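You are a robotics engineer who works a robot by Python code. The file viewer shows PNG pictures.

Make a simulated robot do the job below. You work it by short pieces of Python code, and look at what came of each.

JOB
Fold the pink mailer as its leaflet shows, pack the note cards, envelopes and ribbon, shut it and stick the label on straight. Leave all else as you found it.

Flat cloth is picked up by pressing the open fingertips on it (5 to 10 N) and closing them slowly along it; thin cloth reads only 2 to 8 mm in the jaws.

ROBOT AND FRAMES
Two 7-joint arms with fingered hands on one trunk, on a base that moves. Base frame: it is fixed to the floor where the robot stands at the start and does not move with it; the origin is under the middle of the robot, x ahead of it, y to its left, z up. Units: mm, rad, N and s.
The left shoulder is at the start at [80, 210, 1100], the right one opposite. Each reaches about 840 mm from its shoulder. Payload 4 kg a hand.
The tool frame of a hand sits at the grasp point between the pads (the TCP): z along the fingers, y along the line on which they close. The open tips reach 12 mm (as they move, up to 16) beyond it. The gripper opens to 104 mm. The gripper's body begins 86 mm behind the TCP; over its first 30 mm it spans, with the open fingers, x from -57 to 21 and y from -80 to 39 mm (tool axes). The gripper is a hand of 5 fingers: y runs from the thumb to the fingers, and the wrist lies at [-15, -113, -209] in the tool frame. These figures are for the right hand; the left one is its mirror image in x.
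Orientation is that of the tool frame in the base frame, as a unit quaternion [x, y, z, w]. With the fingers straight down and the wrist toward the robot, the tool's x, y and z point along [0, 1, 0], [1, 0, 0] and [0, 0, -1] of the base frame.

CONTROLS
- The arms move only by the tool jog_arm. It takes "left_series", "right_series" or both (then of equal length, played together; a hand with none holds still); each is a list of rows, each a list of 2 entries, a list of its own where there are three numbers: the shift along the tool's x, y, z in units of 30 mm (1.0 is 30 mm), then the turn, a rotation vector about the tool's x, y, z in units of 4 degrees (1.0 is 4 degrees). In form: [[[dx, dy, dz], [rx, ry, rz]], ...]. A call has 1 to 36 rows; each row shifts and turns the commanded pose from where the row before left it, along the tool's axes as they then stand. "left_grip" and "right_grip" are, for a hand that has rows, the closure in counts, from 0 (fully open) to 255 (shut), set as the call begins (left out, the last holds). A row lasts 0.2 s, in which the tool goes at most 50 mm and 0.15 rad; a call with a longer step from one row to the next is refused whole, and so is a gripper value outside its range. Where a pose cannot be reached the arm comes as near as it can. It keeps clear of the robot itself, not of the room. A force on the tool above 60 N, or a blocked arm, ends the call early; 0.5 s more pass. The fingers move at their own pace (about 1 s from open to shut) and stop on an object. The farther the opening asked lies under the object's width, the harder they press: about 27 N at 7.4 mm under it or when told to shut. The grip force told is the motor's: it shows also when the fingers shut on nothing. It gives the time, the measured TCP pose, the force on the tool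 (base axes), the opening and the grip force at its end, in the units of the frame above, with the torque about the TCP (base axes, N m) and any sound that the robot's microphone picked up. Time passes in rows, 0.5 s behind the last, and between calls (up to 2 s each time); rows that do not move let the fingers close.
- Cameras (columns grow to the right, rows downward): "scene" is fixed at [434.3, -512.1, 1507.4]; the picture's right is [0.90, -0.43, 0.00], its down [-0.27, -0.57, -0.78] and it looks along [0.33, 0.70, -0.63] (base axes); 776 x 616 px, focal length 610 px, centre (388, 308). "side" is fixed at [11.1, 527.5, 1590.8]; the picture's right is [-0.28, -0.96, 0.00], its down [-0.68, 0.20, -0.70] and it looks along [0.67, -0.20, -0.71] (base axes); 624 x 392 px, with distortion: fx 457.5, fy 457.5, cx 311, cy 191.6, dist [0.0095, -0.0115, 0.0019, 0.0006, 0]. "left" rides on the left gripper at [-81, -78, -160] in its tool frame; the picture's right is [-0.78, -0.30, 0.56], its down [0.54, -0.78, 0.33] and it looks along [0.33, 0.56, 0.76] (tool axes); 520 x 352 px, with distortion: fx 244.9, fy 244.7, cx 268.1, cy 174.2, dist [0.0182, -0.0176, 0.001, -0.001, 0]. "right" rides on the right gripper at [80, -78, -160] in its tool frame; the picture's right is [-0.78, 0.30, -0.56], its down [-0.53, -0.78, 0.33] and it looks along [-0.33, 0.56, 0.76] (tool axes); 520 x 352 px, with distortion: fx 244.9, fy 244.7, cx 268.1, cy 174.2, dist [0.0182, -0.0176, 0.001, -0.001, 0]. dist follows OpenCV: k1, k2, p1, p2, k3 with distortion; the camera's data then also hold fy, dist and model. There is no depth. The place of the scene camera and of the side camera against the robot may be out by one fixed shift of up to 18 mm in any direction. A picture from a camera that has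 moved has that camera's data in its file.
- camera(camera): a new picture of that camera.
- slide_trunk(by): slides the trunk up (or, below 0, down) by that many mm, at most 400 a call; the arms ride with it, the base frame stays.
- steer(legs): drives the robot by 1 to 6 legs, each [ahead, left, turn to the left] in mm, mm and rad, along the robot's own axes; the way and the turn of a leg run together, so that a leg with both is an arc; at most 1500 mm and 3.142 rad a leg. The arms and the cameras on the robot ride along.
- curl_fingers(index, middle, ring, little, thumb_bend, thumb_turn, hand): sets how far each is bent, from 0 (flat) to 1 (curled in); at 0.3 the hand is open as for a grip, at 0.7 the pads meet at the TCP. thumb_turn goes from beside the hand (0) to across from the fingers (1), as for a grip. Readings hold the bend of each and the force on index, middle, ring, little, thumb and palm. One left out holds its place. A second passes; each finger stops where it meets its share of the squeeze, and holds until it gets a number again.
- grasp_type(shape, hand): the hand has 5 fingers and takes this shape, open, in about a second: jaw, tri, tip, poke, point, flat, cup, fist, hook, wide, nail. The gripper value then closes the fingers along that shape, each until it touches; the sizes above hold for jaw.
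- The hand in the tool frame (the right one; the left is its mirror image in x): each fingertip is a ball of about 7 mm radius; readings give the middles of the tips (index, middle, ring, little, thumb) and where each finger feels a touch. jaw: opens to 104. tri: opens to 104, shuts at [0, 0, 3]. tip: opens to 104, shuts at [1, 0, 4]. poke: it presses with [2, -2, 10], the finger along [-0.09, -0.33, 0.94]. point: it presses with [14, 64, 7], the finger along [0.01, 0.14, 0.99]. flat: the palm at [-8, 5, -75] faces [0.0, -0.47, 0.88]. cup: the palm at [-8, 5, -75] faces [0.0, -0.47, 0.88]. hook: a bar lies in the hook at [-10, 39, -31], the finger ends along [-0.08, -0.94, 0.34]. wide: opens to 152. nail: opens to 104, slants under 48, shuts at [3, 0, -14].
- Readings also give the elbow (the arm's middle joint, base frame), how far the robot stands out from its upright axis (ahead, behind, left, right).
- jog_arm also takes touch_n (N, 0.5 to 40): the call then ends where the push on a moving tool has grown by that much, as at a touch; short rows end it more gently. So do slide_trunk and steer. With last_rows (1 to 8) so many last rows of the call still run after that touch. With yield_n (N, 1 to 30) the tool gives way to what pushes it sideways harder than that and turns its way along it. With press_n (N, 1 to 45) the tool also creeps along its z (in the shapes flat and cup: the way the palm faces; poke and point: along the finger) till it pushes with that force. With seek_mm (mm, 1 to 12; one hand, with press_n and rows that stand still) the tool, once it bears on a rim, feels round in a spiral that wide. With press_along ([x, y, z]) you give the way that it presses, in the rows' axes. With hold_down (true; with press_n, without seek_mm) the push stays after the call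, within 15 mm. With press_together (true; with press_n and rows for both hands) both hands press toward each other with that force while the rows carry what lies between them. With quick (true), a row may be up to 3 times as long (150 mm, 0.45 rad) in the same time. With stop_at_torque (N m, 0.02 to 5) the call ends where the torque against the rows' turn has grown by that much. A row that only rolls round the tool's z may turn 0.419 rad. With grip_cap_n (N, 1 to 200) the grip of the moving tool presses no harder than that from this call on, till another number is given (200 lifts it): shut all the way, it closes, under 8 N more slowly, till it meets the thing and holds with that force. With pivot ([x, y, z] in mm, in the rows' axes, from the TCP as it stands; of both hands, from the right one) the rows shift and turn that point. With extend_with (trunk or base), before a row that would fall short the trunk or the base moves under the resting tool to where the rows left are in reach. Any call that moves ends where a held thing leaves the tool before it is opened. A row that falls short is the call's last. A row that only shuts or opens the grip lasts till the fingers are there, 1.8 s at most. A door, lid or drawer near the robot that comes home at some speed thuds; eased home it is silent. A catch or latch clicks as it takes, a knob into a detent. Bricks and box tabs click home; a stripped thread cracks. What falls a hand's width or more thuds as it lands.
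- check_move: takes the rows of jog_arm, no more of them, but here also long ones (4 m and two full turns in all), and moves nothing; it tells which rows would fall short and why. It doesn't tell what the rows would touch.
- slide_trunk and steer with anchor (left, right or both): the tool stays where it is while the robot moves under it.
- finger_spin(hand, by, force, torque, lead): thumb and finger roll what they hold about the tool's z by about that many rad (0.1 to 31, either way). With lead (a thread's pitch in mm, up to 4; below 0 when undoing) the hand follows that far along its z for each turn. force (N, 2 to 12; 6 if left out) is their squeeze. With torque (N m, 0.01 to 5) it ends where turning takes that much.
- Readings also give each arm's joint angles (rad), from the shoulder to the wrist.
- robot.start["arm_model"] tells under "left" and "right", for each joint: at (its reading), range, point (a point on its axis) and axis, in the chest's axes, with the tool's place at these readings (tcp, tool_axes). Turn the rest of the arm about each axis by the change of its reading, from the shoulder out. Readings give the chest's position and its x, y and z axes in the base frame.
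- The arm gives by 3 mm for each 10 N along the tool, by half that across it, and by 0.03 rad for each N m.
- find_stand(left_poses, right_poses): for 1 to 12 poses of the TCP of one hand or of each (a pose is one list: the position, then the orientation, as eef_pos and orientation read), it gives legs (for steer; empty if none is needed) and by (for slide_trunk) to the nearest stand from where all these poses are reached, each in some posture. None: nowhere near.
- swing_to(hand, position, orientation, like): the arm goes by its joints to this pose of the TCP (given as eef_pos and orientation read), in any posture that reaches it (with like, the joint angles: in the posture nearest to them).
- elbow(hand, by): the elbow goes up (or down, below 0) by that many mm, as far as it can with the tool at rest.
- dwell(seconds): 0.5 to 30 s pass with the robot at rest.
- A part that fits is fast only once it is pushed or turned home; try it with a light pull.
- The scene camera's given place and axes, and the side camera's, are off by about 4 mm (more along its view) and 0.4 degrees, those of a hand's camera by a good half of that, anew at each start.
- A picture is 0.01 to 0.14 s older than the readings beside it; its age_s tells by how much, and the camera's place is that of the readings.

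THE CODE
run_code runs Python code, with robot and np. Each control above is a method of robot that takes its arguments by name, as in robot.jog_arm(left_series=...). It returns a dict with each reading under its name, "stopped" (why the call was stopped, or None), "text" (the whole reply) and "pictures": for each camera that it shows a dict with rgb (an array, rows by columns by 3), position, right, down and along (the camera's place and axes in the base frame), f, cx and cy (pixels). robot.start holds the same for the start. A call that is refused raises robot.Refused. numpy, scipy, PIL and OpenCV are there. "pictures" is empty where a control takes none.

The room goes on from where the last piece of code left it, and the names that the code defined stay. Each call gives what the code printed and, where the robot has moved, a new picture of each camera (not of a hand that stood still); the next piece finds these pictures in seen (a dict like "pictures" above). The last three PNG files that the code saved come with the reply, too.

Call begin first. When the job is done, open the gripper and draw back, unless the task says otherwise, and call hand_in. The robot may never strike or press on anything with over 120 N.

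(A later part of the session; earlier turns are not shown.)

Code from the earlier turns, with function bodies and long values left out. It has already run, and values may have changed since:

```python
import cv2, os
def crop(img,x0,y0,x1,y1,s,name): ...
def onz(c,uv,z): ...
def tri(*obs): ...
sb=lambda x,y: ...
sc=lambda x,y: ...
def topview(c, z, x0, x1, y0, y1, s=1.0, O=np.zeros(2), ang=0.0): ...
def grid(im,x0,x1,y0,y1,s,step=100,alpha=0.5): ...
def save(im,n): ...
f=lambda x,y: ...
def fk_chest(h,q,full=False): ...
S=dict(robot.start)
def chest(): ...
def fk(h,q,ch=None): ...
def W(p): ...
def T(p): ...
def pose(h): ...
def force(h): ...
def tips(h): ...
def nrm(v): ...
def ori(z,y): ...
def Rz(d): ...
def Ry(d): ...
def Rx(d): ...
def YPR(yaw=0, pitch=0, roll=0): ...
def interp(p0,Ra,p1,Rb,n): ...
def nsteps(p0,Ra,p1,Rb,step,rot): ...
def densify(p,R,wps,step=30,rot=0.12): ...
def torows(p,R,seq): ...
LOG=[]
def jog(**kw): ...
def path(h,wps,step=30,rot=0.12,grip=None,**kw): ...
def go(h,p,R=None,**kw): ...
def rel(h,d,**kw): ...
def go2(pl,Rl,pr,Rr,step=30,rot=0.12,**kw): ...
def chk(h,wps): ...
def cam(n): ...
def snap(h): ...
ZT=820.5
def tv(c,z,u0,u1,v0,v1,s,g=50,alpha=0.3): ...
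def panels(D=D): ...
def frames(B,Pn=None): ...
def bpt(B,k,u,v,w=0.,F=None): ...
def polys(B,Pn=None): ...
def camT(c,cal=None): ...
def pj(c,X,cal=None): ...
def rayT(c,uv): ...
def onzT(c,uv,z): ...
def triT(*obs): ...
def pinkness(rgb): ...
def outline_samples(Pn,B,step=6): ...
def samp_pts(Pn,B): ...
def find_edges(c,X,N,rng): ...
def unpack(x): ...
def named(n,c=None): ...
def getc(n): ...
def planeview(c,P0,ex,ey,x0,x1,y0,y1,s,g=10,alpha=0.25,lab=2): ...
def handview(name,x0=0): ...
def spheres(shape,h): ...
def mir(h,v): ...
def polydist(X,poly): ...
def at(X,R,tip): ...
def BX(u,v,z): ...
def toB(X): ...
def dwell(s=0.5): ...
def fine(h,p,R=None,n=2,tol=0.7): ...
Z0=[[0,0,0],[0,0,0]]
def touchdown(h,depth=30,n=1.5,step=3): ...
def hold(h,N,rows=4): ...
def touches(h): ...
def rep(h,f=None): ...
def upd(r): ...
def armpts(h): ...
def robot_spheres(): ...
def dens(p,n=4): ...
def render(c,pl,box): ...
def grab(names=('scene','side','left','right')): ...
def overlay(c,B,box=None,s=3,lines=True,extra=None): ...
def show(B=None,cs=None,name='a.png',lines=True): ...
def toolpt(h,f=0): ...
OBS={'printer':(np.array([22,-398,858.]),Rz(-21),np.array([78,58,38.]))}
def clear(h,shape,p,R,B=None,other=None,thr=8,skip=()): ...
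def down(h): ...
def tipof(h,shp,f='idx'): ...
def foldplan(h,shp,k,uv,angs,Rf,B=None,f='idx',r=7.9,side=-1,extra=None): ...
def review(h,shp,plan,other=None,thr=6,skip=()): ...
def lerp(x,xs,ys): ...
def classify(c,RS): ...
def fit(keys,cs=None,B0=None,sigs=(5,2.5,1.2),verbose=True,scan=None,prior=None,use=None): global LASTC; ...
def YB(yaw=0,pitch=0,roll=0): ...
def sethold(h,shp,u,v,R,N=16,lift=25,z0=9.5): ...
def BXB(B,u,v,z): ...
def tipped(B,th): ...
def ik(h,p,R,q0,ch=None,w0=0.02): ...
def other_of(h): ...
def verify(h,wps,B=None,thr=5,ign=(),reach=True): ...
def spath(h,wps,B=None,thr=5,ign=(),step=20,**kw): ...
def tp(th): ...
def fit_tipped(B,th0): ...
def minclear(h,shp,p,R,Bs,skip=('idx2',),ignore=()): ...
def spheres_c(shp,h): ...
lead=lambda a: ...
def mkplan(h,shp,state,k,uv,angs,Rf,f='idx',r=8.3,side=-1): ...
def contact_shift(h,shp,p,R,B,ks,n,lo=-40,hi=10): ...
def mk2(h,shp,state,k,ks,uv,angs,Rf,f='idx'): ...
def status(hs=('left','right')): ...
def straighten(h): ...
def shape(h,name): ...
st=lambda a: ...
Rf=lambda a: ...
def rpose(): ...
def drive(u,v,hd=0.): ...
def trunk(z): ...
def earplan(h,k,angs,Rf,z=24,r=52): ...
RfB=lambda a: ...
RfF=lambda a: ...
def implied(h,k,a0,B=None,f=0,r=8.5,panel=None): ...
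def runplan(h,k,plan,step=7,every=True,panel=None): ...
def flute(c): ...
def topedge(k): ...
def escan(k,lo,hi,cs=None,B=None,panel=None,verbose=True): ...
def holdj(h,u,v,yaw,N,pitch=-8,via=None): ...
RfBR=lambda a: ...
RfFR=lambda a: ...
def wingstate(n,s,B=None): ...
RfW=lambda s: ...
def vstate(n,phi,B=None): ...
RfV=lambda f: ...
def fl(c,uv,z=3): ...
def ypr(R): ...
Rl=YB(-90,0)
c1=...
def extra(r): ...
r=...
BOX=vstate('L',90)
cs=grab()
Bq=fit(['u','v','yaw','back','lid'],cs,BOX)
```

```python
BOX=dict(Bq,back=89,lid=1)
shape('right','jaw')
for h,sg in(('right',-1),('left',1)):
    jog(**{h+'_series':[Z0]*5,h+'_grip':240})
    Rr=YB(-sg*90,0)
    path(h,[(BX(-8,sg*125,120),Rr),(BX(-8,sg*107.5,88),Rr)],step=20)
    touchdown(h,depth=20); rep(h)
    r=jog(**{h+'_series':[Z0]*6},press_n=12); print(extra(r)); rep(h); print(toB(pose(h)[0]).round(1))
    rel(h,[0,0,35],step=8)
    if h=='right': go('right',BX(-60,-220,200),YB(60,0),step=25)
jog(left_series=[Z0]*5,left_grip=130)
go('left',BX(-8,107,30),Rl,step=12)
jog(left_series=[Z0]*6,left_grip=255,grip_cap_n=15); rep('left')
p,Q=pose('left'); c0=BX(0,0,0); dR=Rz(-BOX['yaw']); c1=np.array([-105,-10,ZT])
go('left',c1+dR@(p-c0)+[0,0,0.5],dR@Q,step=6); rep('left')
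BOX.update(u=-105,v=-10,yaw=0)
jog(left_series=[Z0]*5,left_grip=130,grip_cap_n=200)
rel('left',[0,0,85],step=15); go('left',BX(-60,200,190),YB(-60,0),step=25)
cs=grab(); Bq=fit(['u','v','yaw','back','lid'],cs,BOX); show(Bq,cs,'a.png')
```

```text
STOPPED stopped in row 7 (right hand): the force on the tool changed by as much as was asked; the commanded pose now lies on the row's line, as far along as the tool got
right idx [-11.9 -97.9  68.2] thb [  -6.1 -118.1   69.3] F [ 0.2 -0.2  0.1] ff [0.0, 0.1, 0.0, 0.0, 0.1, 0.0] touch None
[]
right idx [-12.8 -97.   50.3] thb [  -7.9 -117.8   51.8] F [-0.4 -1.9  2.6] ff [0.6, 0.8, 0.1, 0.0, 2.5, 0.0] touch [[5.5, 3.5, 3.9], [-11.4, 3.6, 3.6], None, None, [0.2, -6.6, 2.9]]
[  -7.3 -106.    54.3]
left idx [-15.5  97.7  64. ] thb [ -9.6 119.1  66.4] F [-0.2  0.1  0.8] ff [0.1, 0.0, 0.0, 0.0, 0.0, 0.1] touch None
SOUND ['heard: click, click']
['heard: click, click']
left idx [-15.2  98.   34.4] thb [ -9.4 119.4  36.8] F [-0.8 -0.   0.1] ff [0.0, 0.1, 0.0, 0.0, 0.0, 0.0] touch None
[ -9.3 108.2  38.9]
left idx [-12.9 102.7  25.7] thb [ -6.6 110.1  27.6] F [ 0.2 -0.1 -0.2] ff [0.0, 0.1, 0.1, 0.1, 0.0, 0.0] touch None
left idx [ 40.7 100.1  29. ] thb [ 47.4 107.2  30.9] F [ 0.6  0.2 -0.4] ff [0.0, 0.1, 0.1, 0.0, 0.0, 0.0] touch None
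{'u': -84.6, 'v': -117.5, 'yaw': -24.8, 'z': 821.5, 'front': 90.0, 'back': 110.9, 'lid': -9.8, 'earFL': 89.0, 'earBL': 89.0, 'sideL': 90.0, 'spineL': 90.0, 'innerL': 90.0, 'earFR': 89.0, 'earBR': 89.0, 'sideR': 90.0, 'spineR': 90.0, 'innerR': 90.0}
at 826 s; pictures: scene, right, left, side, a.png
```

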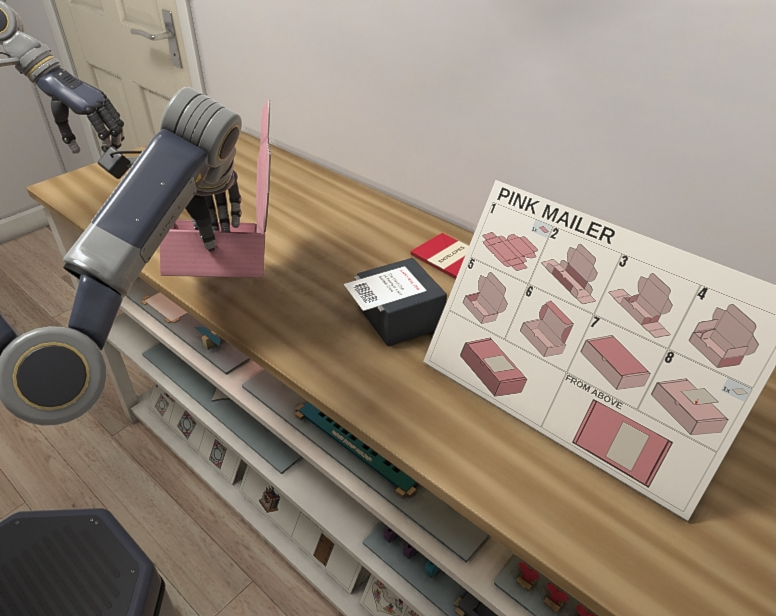

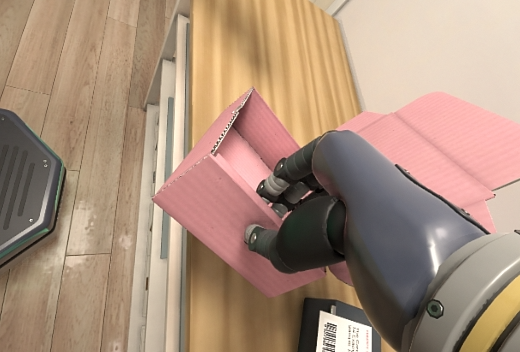

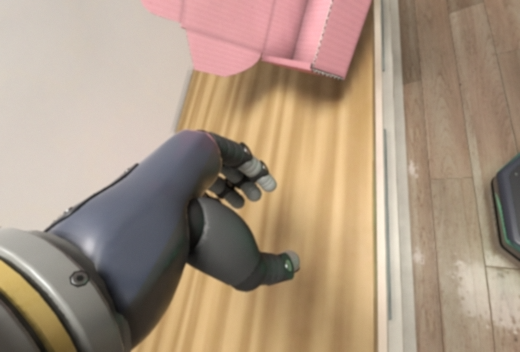

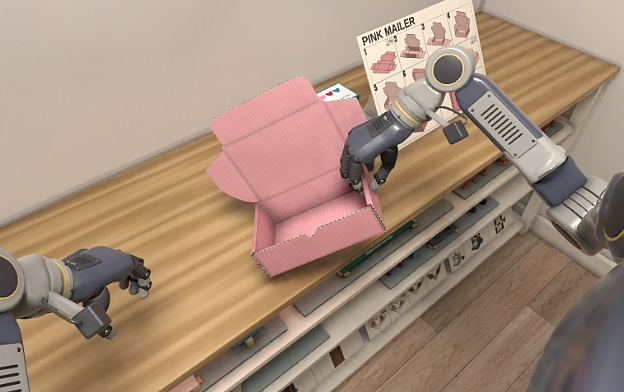

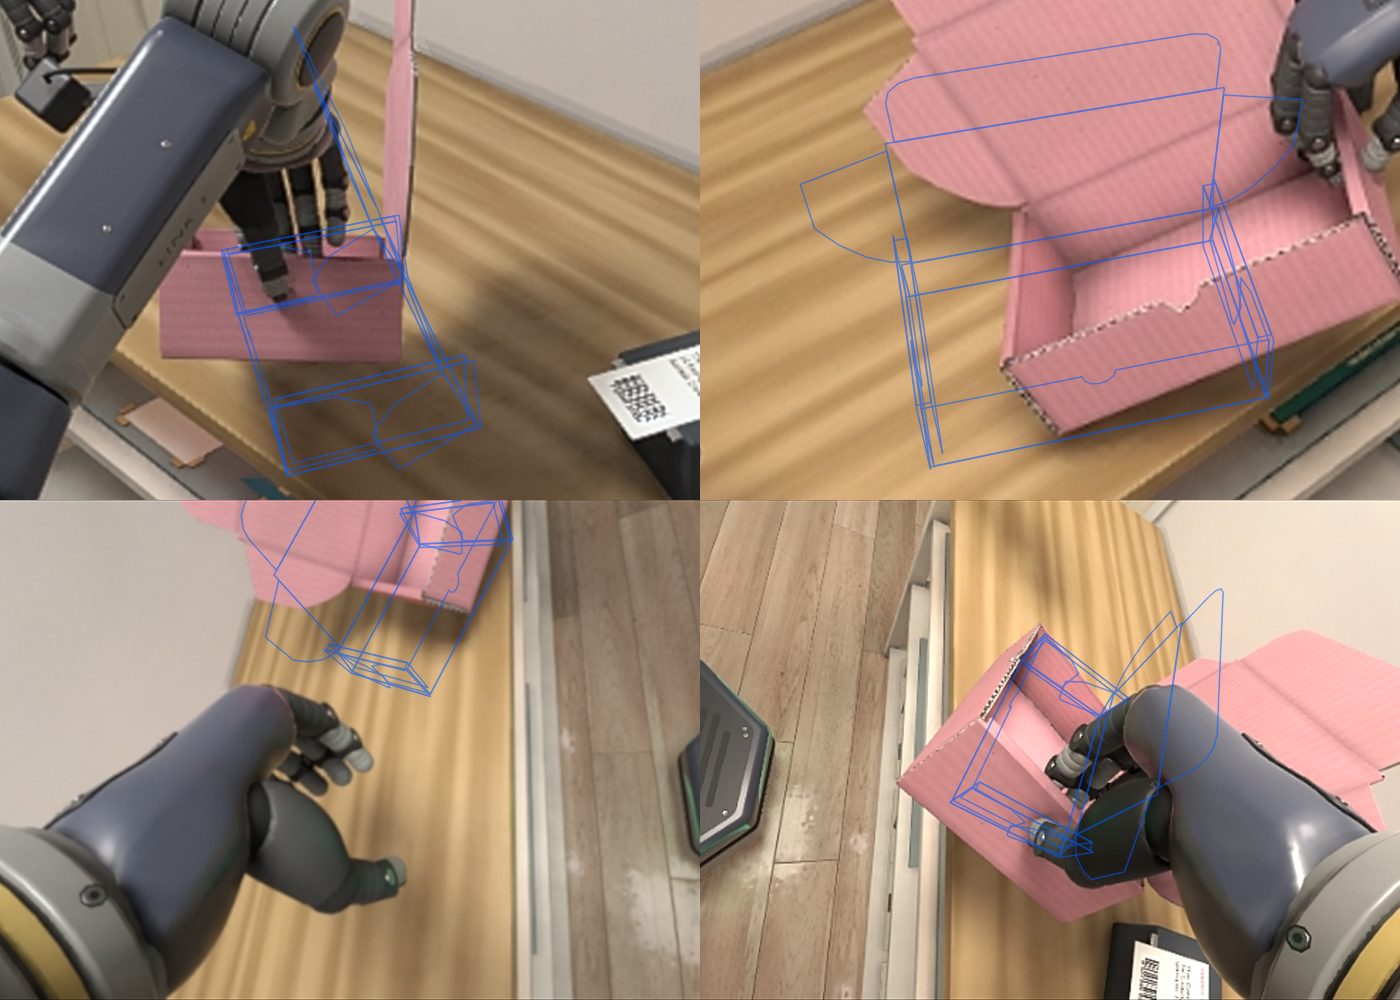

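```python
status(); rep('right'); print(S['right_fingertips'],S['right_gripper_width'],S['right_finger_force'])
p,Q=pose('right')
best=None
for roll in(-15,-30):
    B=dict(BOX,yaw=-27,roll=roll,pitch=0); Rb=Rz(B['yaw'])@Rx(roll); t=p-Rb@np.array([-8,-107,48])
    B.update(u=t[0],v=t[1],z=t[2])
    B=fit(['u','v','z','yaw','pitch','roll'],cs,B,sigs=(10,5,2.5,1.2))
    best=B
Bh=best; show(Bh,cs,'a.png')
print({k:np.round(v.min(0)[2]-ZT,1) for k,v in polys(Bh).items()})
Rb,t=frames(Bh)['base']; print('tcp in box',Rb.T@(p-t))
```

```text
left p [-163.5  190.7 1012.1] z [-0. -0. -1.] y [ 0.5  -0.87 -0.  ] F [-0.4  0.2  0.2] ff [0.0, 0.1, 0.1, 0.1, 0.0, 0.1] w 50.7 q [ 0.89  0.87 -1.    1.58  1.21 -1.5  -0.67] elbow [-455.  388. 1084.]
right p [-202.5 -236.2 1019.6] z [ 0. -0. -1.] y [ 0.46  0.89 -0.  ] F [-0.1  0.2  0.4] ff [4.3, 2.1, 1.1, 0.0, 7.2, 0.1] w 7.3 q [ 1.03  0.83 -0.99  1.68  1.26 -1.62 -0.76] elbow [-495. -408. 1075.]
t 826.0 stopped None
right idx [ -97.7 -213.9  195.4] thb [-102.  -235.6  196.7] F [-0.1  0.2  0.4] ff [4.3, 2.1, 1.1, 0.0, 7.2, 0.1] touch [[6.8, 6.8, 2.0], [-10.8, 4.7, 1.3], [-27.1, 5.4, -1.1], None, [0.3, -6.0, 5.2]]
[[5.8, 10.8, 3.7], [-11.5, 9.8, 4.0], [-27.1, 10.8, 1.2], [-42.6, 8.6, -11.3], [-0.3, -10.5, 2.4]] 7.3 5.5
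{'u': -165.0, 'v': -171.6, 'yaw': -36.9, 'z': 922.0, 'pitch': 9.6, 'roll': -27.2, 'front': 90.0, 'back': 89.0, 'lid': 1.0, 'earFL': 89.0, 'earBL': 89.0, 'sideL': 90.0, 'spineL': 90.0, 'innerL': 90.0, 'earFR': 89.0, 'earBR': 89.0, 'sideR': 90.0, 'spineR': 90.0, 'innerR': 90.0}
{'u': -165.0, 'v': -171.7, 'yaw': -36.9, 'z': 922.0, 'pitch': 9.6, 'roll': -27.3, 'front': 90.0, 'back': 89.0, 'lid': 1.0, 'earFL': 89.0, 'earBL': 89.0, 'sideL': 90.0, 'spineL': 90.0, 'innerL': 90.0, 'earFR': 89.0, 'earBR': 89.0, 'sideR': 90.0, 'spineR': 90.0, 'innerR': 90.0}
{'base': np.float64(39.0), 'front': np.float64(64.0), 'back': np.float64(40.1), 'lid': np.float64(98.9), 'tuck': np.float64(222.6), 'dustL': np.float64(98.3), 'earFL': np.float64(55.4), 'earBL': np.float64(42.7), 'sideL': np.float64(38.7), 'spineL': np.float64(94.7), 'innerL': np.float64(46.7), 'dustR': np.float64(193.2), 'earFR': np.float64(155.3), 'earBR': np.float64(141.6), 'sideR': np.float64(139.9), 'spineR': np.float64(191.8), 'innerR': np.float64(139.7)}
tcp in box [  -7.69 -110.57   52.9 ]
at 826 s; pictures: a.png
```

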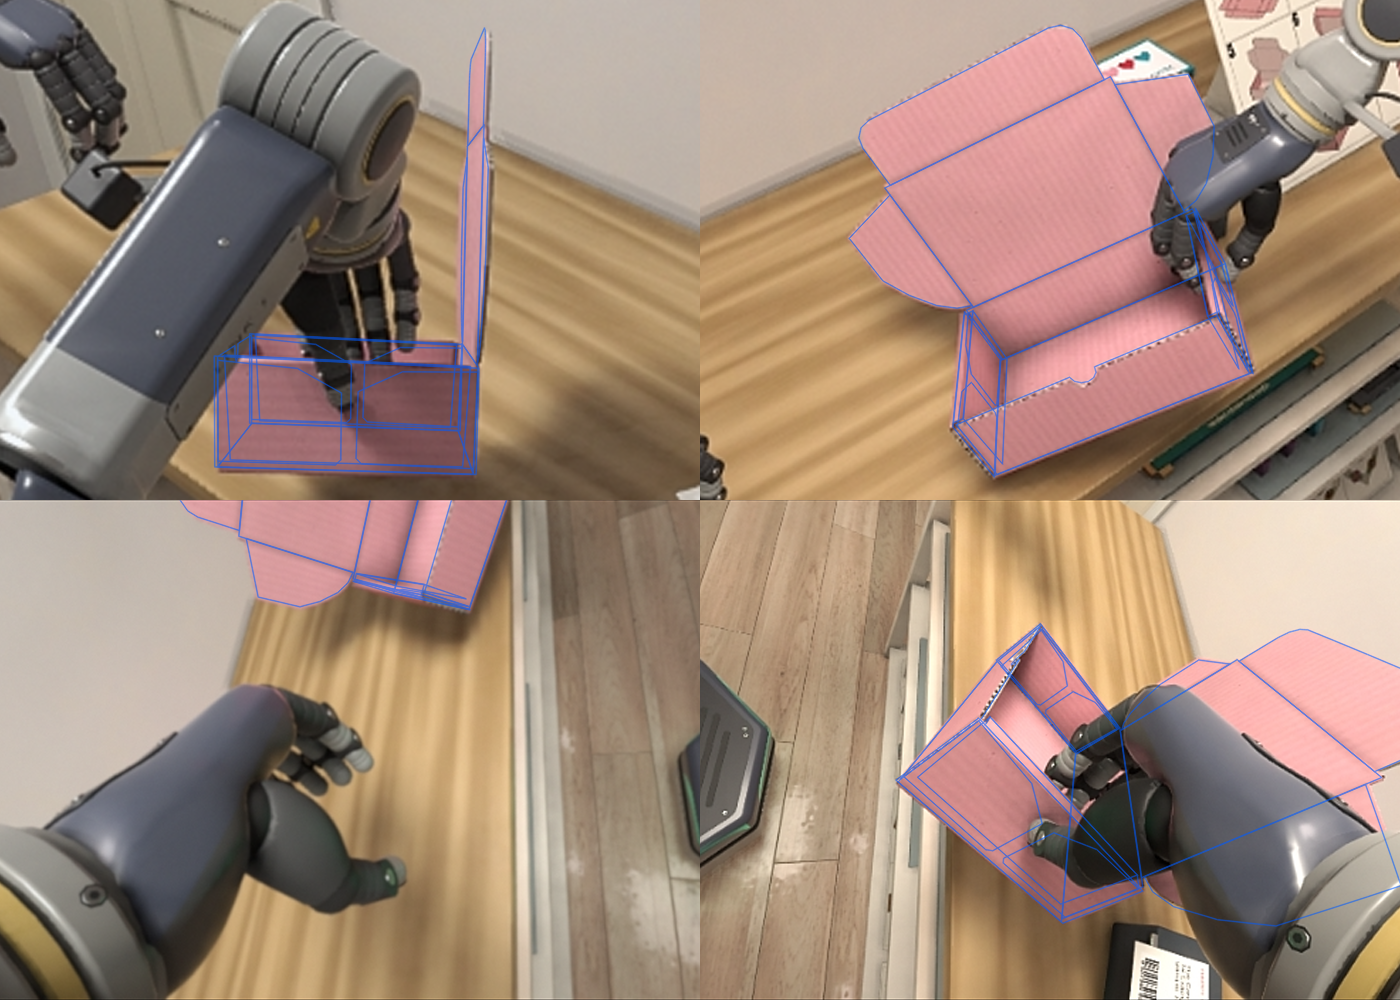

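```python
Rr=YPR(90,0)
go('right',np.array([-108,-72,ZT+205]),Rr,step=8,rot=0.04); rep('right')
go('right',np.array([-108,-72,ZT+165]),Rr,step=5); rep('right')
c1=getc('side')
L=np.hypot(220,53); a0=np.arctan2(53,220); vL=-117.5+220
for a in(22,16,10,5,1.5):
    an=a0+np.radians(a); go('right',np.array([-108,vL-L*np.cos(an),ZT+1+L*np.sin(an)]),Rr,step=4); print(a,force('right').round(1),S['right_finger forces'])
BOX.update(u=-100,v=-10,yaw=0,z=821.5,pitch=0,roll=0)
cs=grab(); Bq=fit(['u','v','z','yaw','pitch','roll'],cs,BOX,sigs=(8,5,2.5,1.2)); show(Bq,cs,'a.png'); save(c1['rgb'],'b.png')
```

```text
right idx [ -8.9 -52.4 203.8] thb [ -3.6 -75.1 204.4] F [-0.8  0.1 -1.3] ff [3.6, 1.8, 1.3, 0.0, 6.6, 0.0] touch [[7.5, 7.0, 1.3], [-10.5, 5.2, 0.6], [-26.5, 3.7, -0.3], None, [-0.1, -7.2, 5.5]]
right idx [ -7.9 -51.4 160. ] thb [ -2.5 -74.1 160.8] F [-0.6 -0.6 -0.5] ff [3.3, 1.5, 1.1, 0.0, 5.8, 0.0] touch [[6.4, 7.2, 1.8], [-10.0, 5.7, 0.8], [-27.4, 4.3, -0.1], None, [-0.6, -7.4, 4.9]]
22 [ 0.3 -0.7 -0.1] [2.5, 0.5, 0.8, 0.0, 3.7, 0.0]
16 [ 0.1 -0.1 -0.7] [2.2, 0.7, 0.4, 0.0, 3.2, 0.0]
10 [ 0.3 -0.1 -0.4] [1.5, 0.6, 0.2, 0.0, 2.4, 0.0]
5 [-0.5  0.7 -0.3] [0.6, 0.5, 0.2, 0.0, 1.3, 0.0]
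1.5 [-1.2 -0.2 -1. ] [0.5, 0.3, 0.3, 0.0, 1.3, 0.0]
{'u': -94.4, 'v': -8.8, 'yaw': -3.2, 'z': 824.2, 'pitch': 2.6, 'roll': -0.6, 'front': 90.0, 'back': 89.0, 'lid': 1.0, 'earFL': 89.0, 'earBL': 89.0, 'sideL': 90.0, 'spineL': 90.0, 'innerL': 90.0, 'earFR': 89.0, 'earBR': 89.0, 'sideR': 90.0, 'spineR': 90.0, 'innerR': 90.0}
at 842 s; pictures: scene, right, side, a.png, b.png
```

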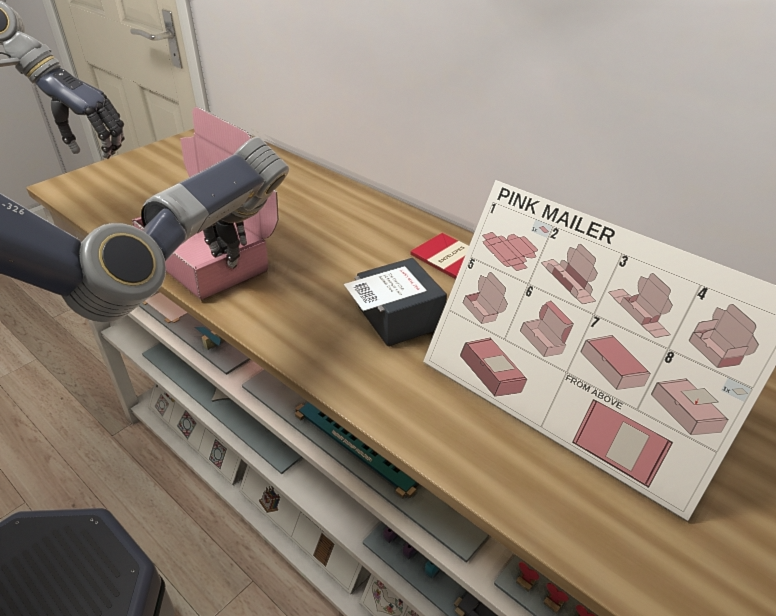

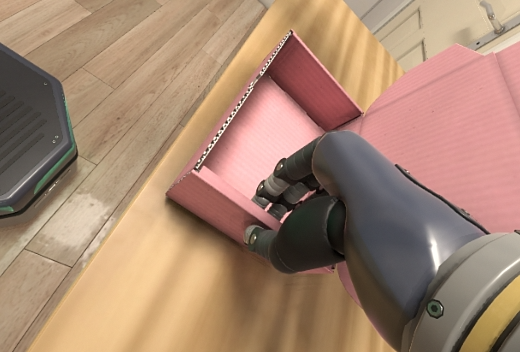

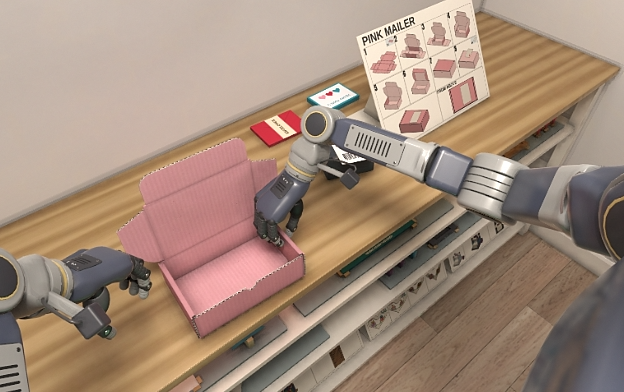

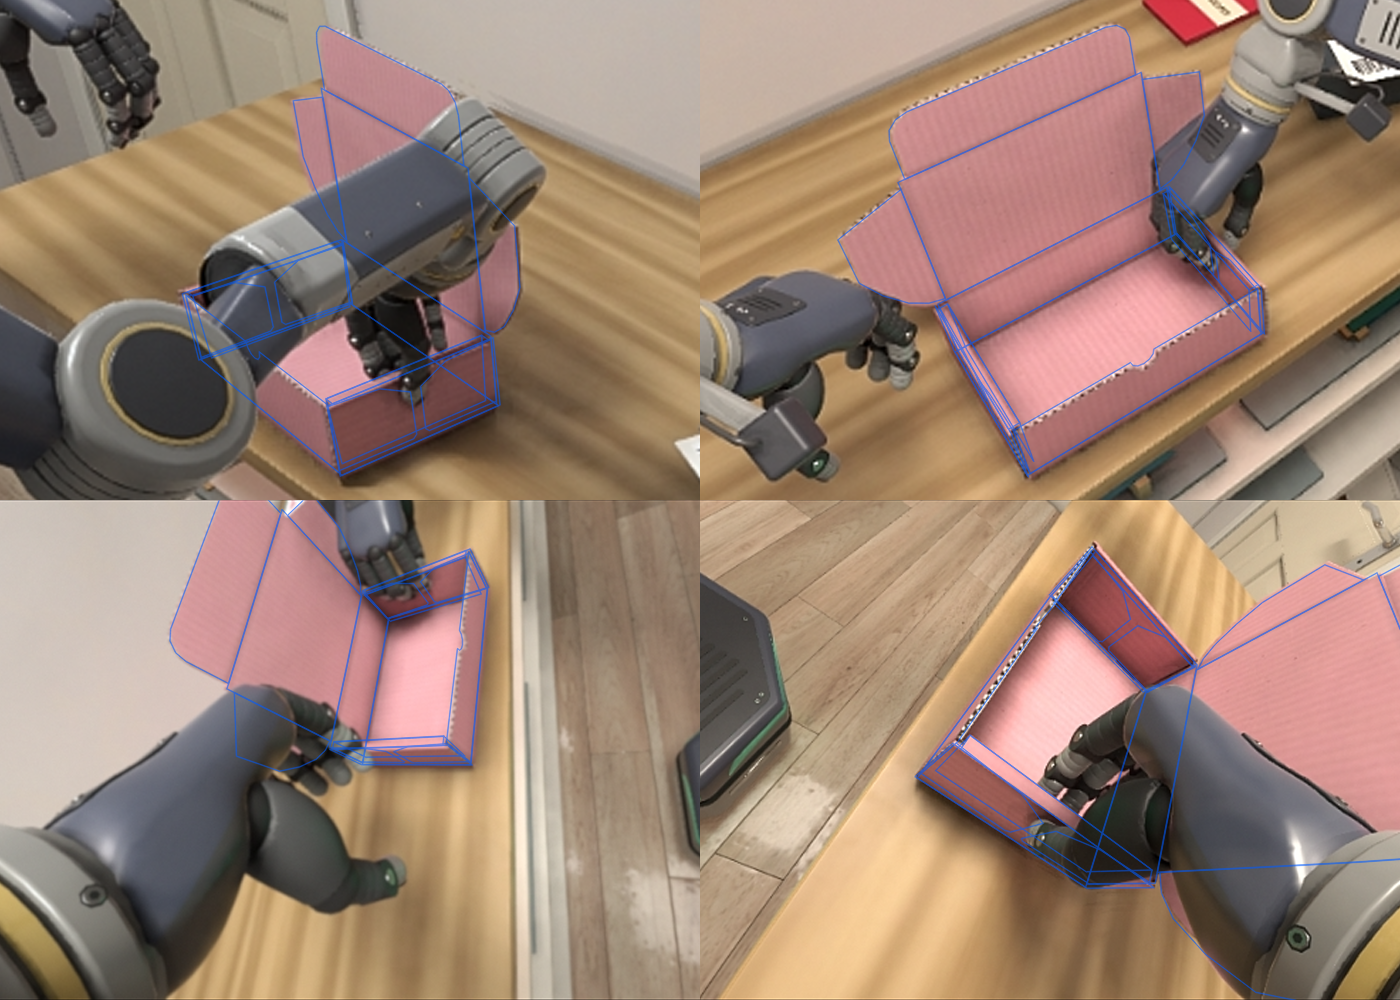

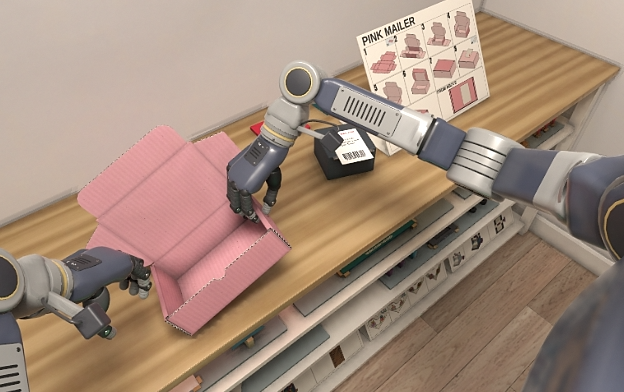

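```python
rel('right',[0,0,-5],step=2.5); rep('right')
r=jog(right_series=[Z0]*5,right_grip=130); rep('right')
rel('right',[0,0,60],step=12); rep('right')
go('right',BX(-40,-190,180),YB(60,0),step=25)
cs=grab(); Bq=fit(['u','v','yaw','back','lid'],cs,dict(BOX,u=-95,v=-9,yaw=-3)); 
for k in('sideL','sideR','front'): escan(k,75,100,cs,Bq)
show(Bq,cs,'a.png')
uv=pj(cs[1],BX(0,0,30))[0].astype(int); crop(cs[1]['rgb'],uv[0]-95,uv[1]-60,uv[0]+95,uv[1]+70,6,'b.png')
print([ (i,[l for l in t.split('\n') if l.startswith(('t:','heard'))]) for i,t in enumerate(LOG) if 'heard' in t])
```

```text
right idx [-12.8 -95.7  51.5] thb [  -7.3 -119.3   52.2] F [-0.2 -0.4  0.7] ff [0.4, 0.4, 0.3, 0.2, 1.5, 0.0] touch [[7.4, 4.5, 4.5], [-10.9, 4.2, 5.6], [-28.2, 3.4, 0.1], None, [-0.6, -5.0, 4.1]]
right idx [-13.1 -74.1  51.4] thb [  -6.9 -140.5   52.3] F [-0.2  0.5  0.1] ff [0.1, 0.1, 0.0, 0.0, 0.0, 0.1] touch None
right idx [-14.7 -75.9 111.4] thb [  -8.5 -142.3  112.5] F [ 0.5 -0.   0.2] ff [0.0, 0.0, 0.0, 0.1, 0.1, 0.1] touch None
{'u': -94.4, 'v': -8.7, 'yaw': -2.4, 'z': 821.5, 'front': 90.0, 'back': 89.8, 'lid': 0.2, 'earFL': 89.0, 'earBL': 89.0, 'sideL': 90.0, 'spineL': 90.0, 'innerL': 90.0, 'earFR': 89.0, 'earBR': 89.0, 'sideR': 90.0, 'spineR': 90.0, 'innerR': 90.0}
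sideL 87.0 {'scene': (75.0, 0.7), 'side': (87.5, 1.8), 'left': (75.0, 0.9), 'right': (82.0, 0.7)}
sideR 89.5 {'scene': (100.0, 0.6), 'side': (87.5, 0.9), 'left': (83.5, 0.5), 'right': (99.5, 1.6)}
front 88.5 {'scene': (88.5, 4.0), 'side': (87.5, 10.5), 'left': (88.0, 6.8), 'right': (89.0, 14.6)}
[(347, ['t: 810.0', 'heard: click, click'])]
at 848 s; pictures: scene, right, side, a.png, b.png
```

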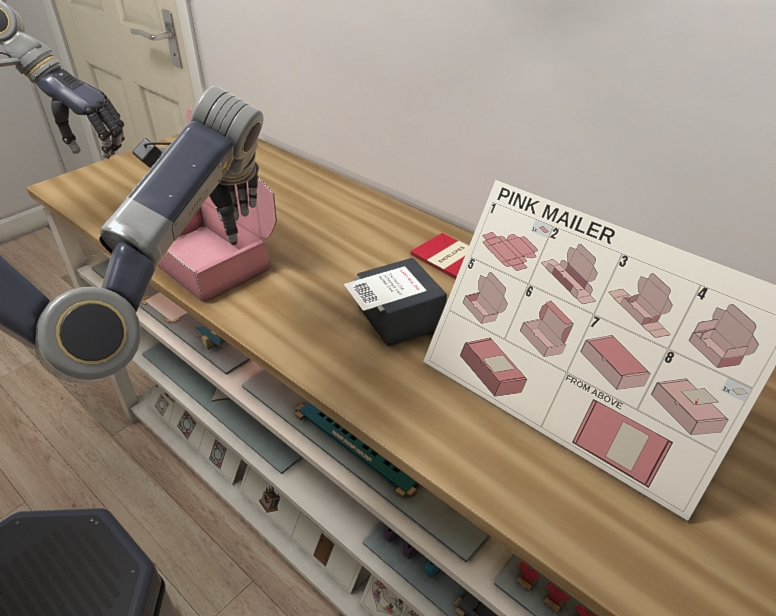

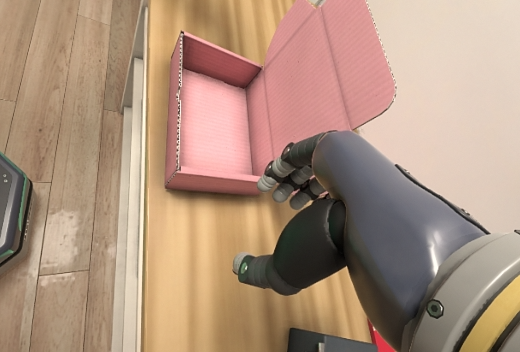

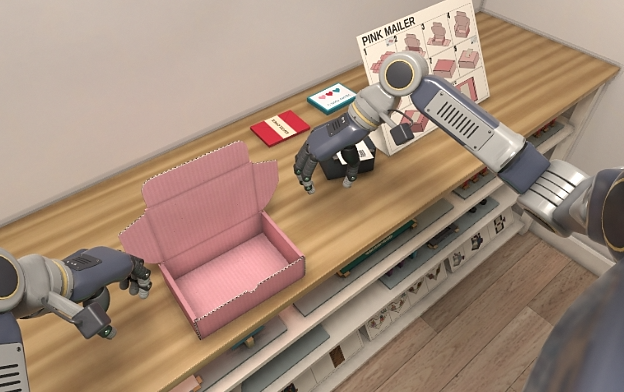

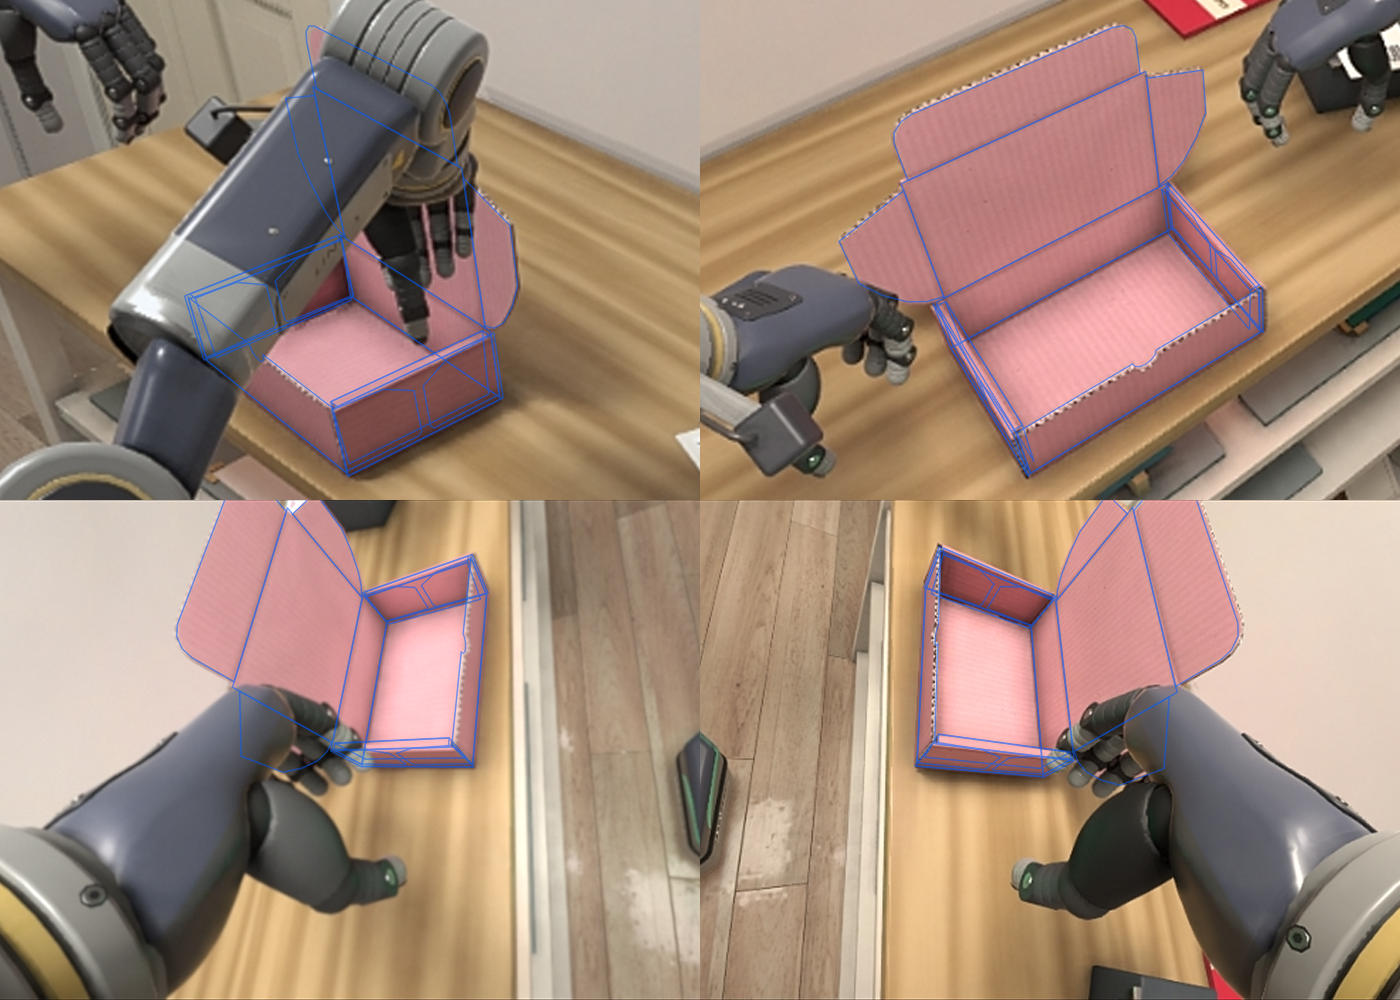

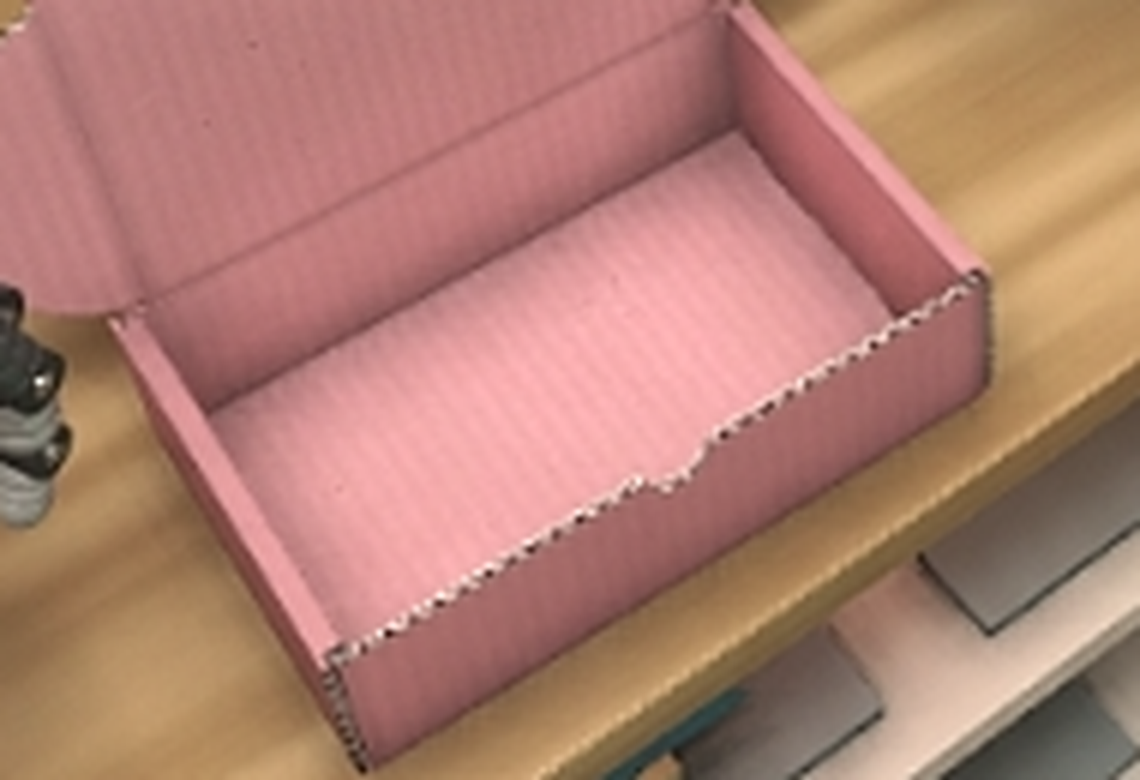

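```python
BOX=dict(Bq,front=89)
print(OBS)
go2([-330,230,1100],YPR(-10,10),[-330,-230,1100],YPR(10,10),step=30)
jog(left_series=[Z0]*4,right_series=[Z0]*4,left_grip=0,right_grip=0)
trunk(1400)
drive(-600,-480,0)
status()
```

```text
{'printer': (array([  22., -398.,  858.]), array([[ 0.93,  0.36,  0.  ],
       [-0.36,  0.93, -0.  ],
       [-0.  ,  0.  ,  1.  ]]), array([78., 58., 38.])), 'leaflet': (array([  48., -716.,  955.]), array([[ 0.87,  0.  ,  0.5 ],
       [ 0.  ,  1.  ,  0.  ],
       [-0.5 ,  0.  ,  0.87]]), array([  4., 211., 150.])), 'stand': (array([  75., -716.,  880.]), array([[1., 0., 0.],
       [0., 1., 0.],
       [0., 0., 1.]]), array([100., 211.,  60.]))}
robot (array([-600.51, -481.28]), np.float64(0.11724134864135403))
left p [-252.2 -249.1 1205.9] z [ 0.16 -0.03 -0.99] y [ 0.96 -0.23  0.16] F [-0.3  0.3  0.1] ff [0.0, 0.0, 0.1, 0.0, 0.0, 0.0] w 98.9 q [ 1.45  0.48 -1.01  2.51  0.82 -1.8   0.04] elbow [-524. -142. 1128.]
right p [-245.2 -703.2 1204.8] z [ 0.16  0.03 -0.99] y [0.96 0.24 0.16] F [-0.2  0.2  0.5] ff [0.1, 0.0, 0.0, 0.0, 0.0, 0.0] w 96.7 q [ 1.35  0.49 -1.02  2.51  0.75 -1.8   0.09] elbow [-509. -825. 1131.]
t 862.4 stopped None
at 863 s; pictures: scene, right, left, side
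```

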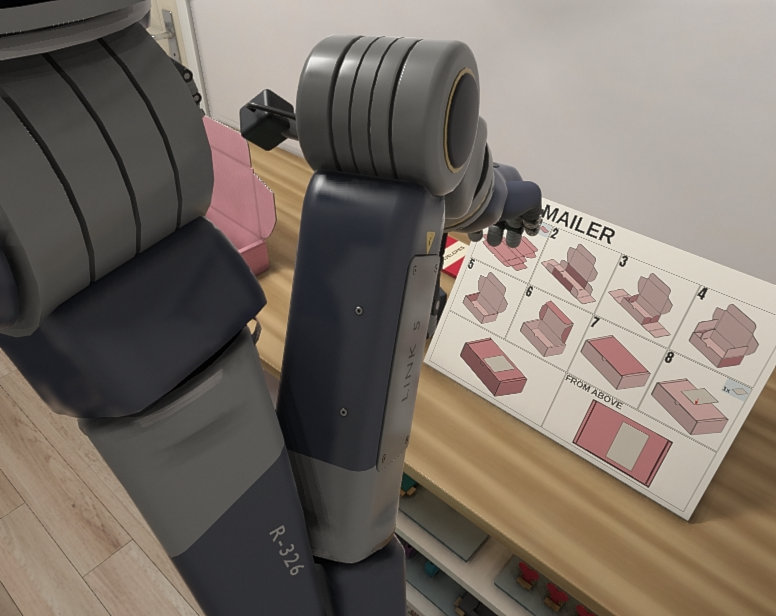

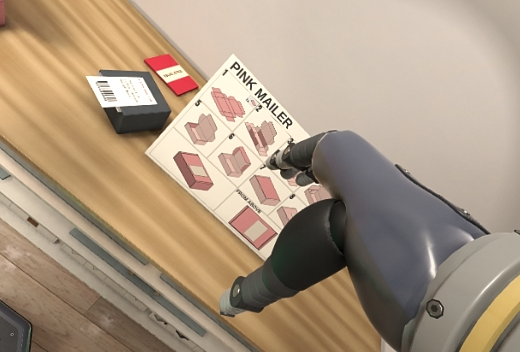

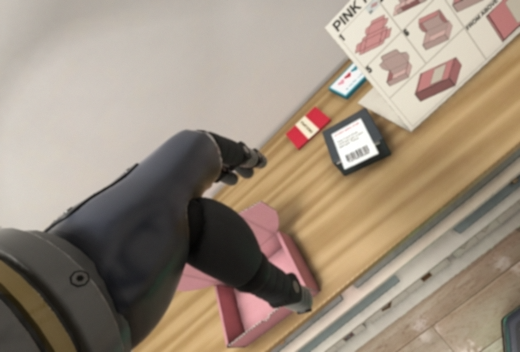

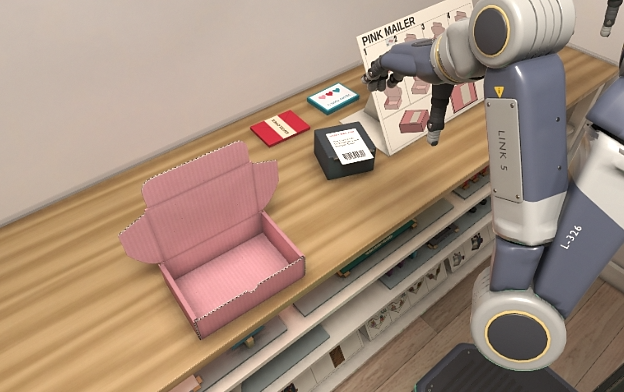

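```python
drive(-560,-480,0)
wl=[([-50,-280,1180],YPR(-15,15)),([150,-340,1130],YPR(-20,20))]
print(verify('left',wl)); 
wr=[([-50,-760,1260],YPR(10,15)),([190,-800,1230],YPR(10,20))]
print(verify('right',wr))
spath('left',wl,step=30)
cL1=getc('left'); save(cv2.resize(cL1['rgb'],None,fx=2.2,fy=2.2,interpolation=cv2.INTER_CUBIC),'a.png'); status()
```

```text
robot (array([-562.84, -482.52]), np.float64(0.17453712815443642))
True
True
left p [ 150.  -340.  1130.7] z [ 0.32 -0.12 -0.94] y [ 0.89 -0.32  0.34] F [-0.4  0.7 -0.2] ff [0.1, 0.0, 0.1, 0.0, 0.0, 0.0] w 98.9 q [ 0.48  0.94 -0.93  1.17  0.7  -0.79  0.03] elbow [-284. -150. 1215.]
right p [-203.6 -700.7 1205.3] z [ 0.16  0.03 -0.99] y [0.96 0.24 0.16] F [ 0.1 -0.   0.2] ff [0.0, 0.0, 0.0, 0.0, 0.0, 0.0] w 96.7 q [ 1.36  0.49 -1.02  2.52  0.75 -1.8   0.09] elbow [-468. -824. 1133.]
t 874.1 stopped None
at 875 s; pictures: scene, right, left, side, a.png
```

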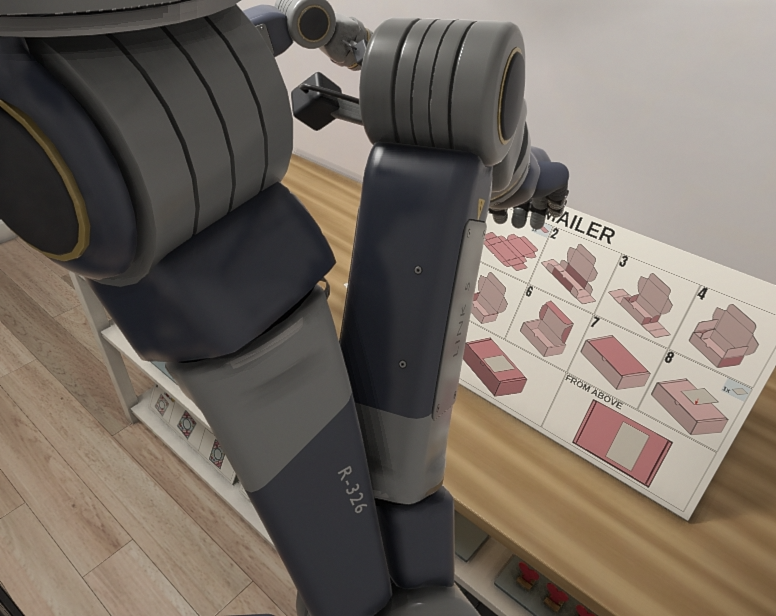

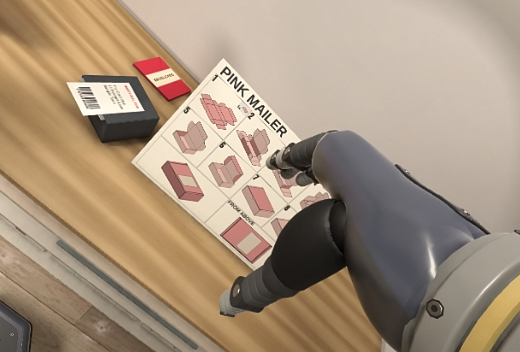

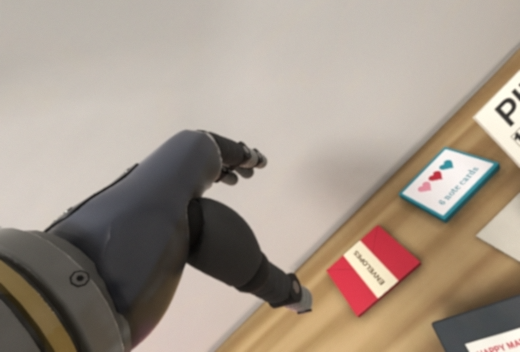

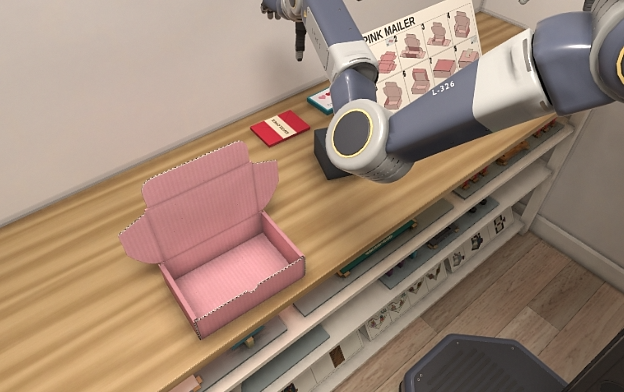

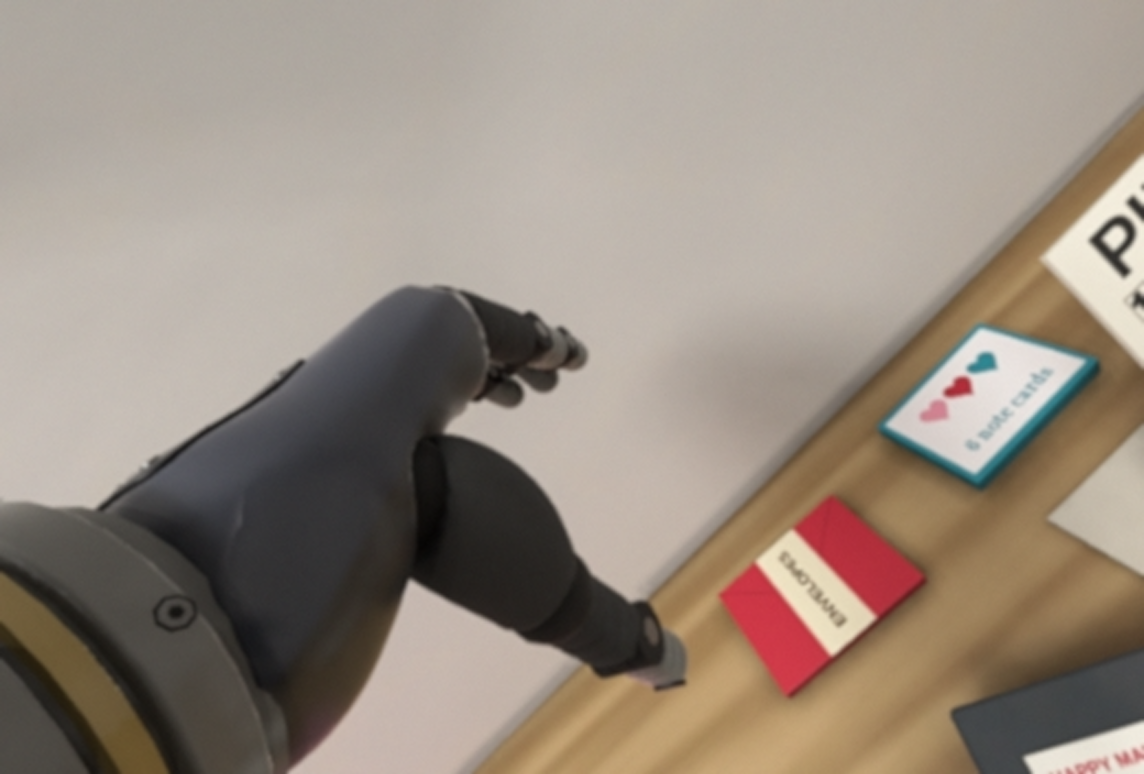

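```python
wl=[([200,-380,1090],YPR(-45,5))]
if verify('left',wl): spath('left',wl,step=30)
cL2=getc('left')
wr=[([-50,-780,1260],YPR(10,10)),([190,-850,1220],YPR(0,0))]
print(verify('right',wr))
spath('right',wr,step=30)
cR1=getc('right'); save(np.vstack([cv2.resize(c['rgb'],None,fx=2,fy=2,interpolation=cv2.INTER_CUBIC) for c in(cL2,cR1)]),'a.png'); status()
```

```text
left hand would fall short: row 1 (row 1: joint 4 at its end (1 is at the shoulder); short by 4.0 mm and 0.017 rad; the last pose is in reach with the trunk moved by -50.0 mm; with extend_with the robot looks for a place from which the rows are in reach)
True
left p [ 149.6 -339.8 1130.9] z [ 0.32 -0.12 -0.94] y [ 0.88 -0.32  0.34] F [-0.7 -0.1 -0.1] ff [0.1, 0.1, 0.0, 0.1, 0.0, 0.1] w 98.9 q [ 0.49  0.93 -0.93  1.18  0.69 -0.79  0.04] elbow [-281. -147. 1210.]
right p [ 189.1 -849.3 1219. ] z [ 0. -0. -1.] y [ 1. -0.  0.] F [-0.4 -1.1  0.8] ff [0.1, 0.1, 0.0, 0.0, 0.1, 0.1] w 96.7 q [ 0.45  1.46 -0.73  0.43  0.84 -1.14 -0.17] elbow [-220. -831. 1354.]
t 885.3 stopped None
at 886 s; pictures: scene, right, side, a.png
```

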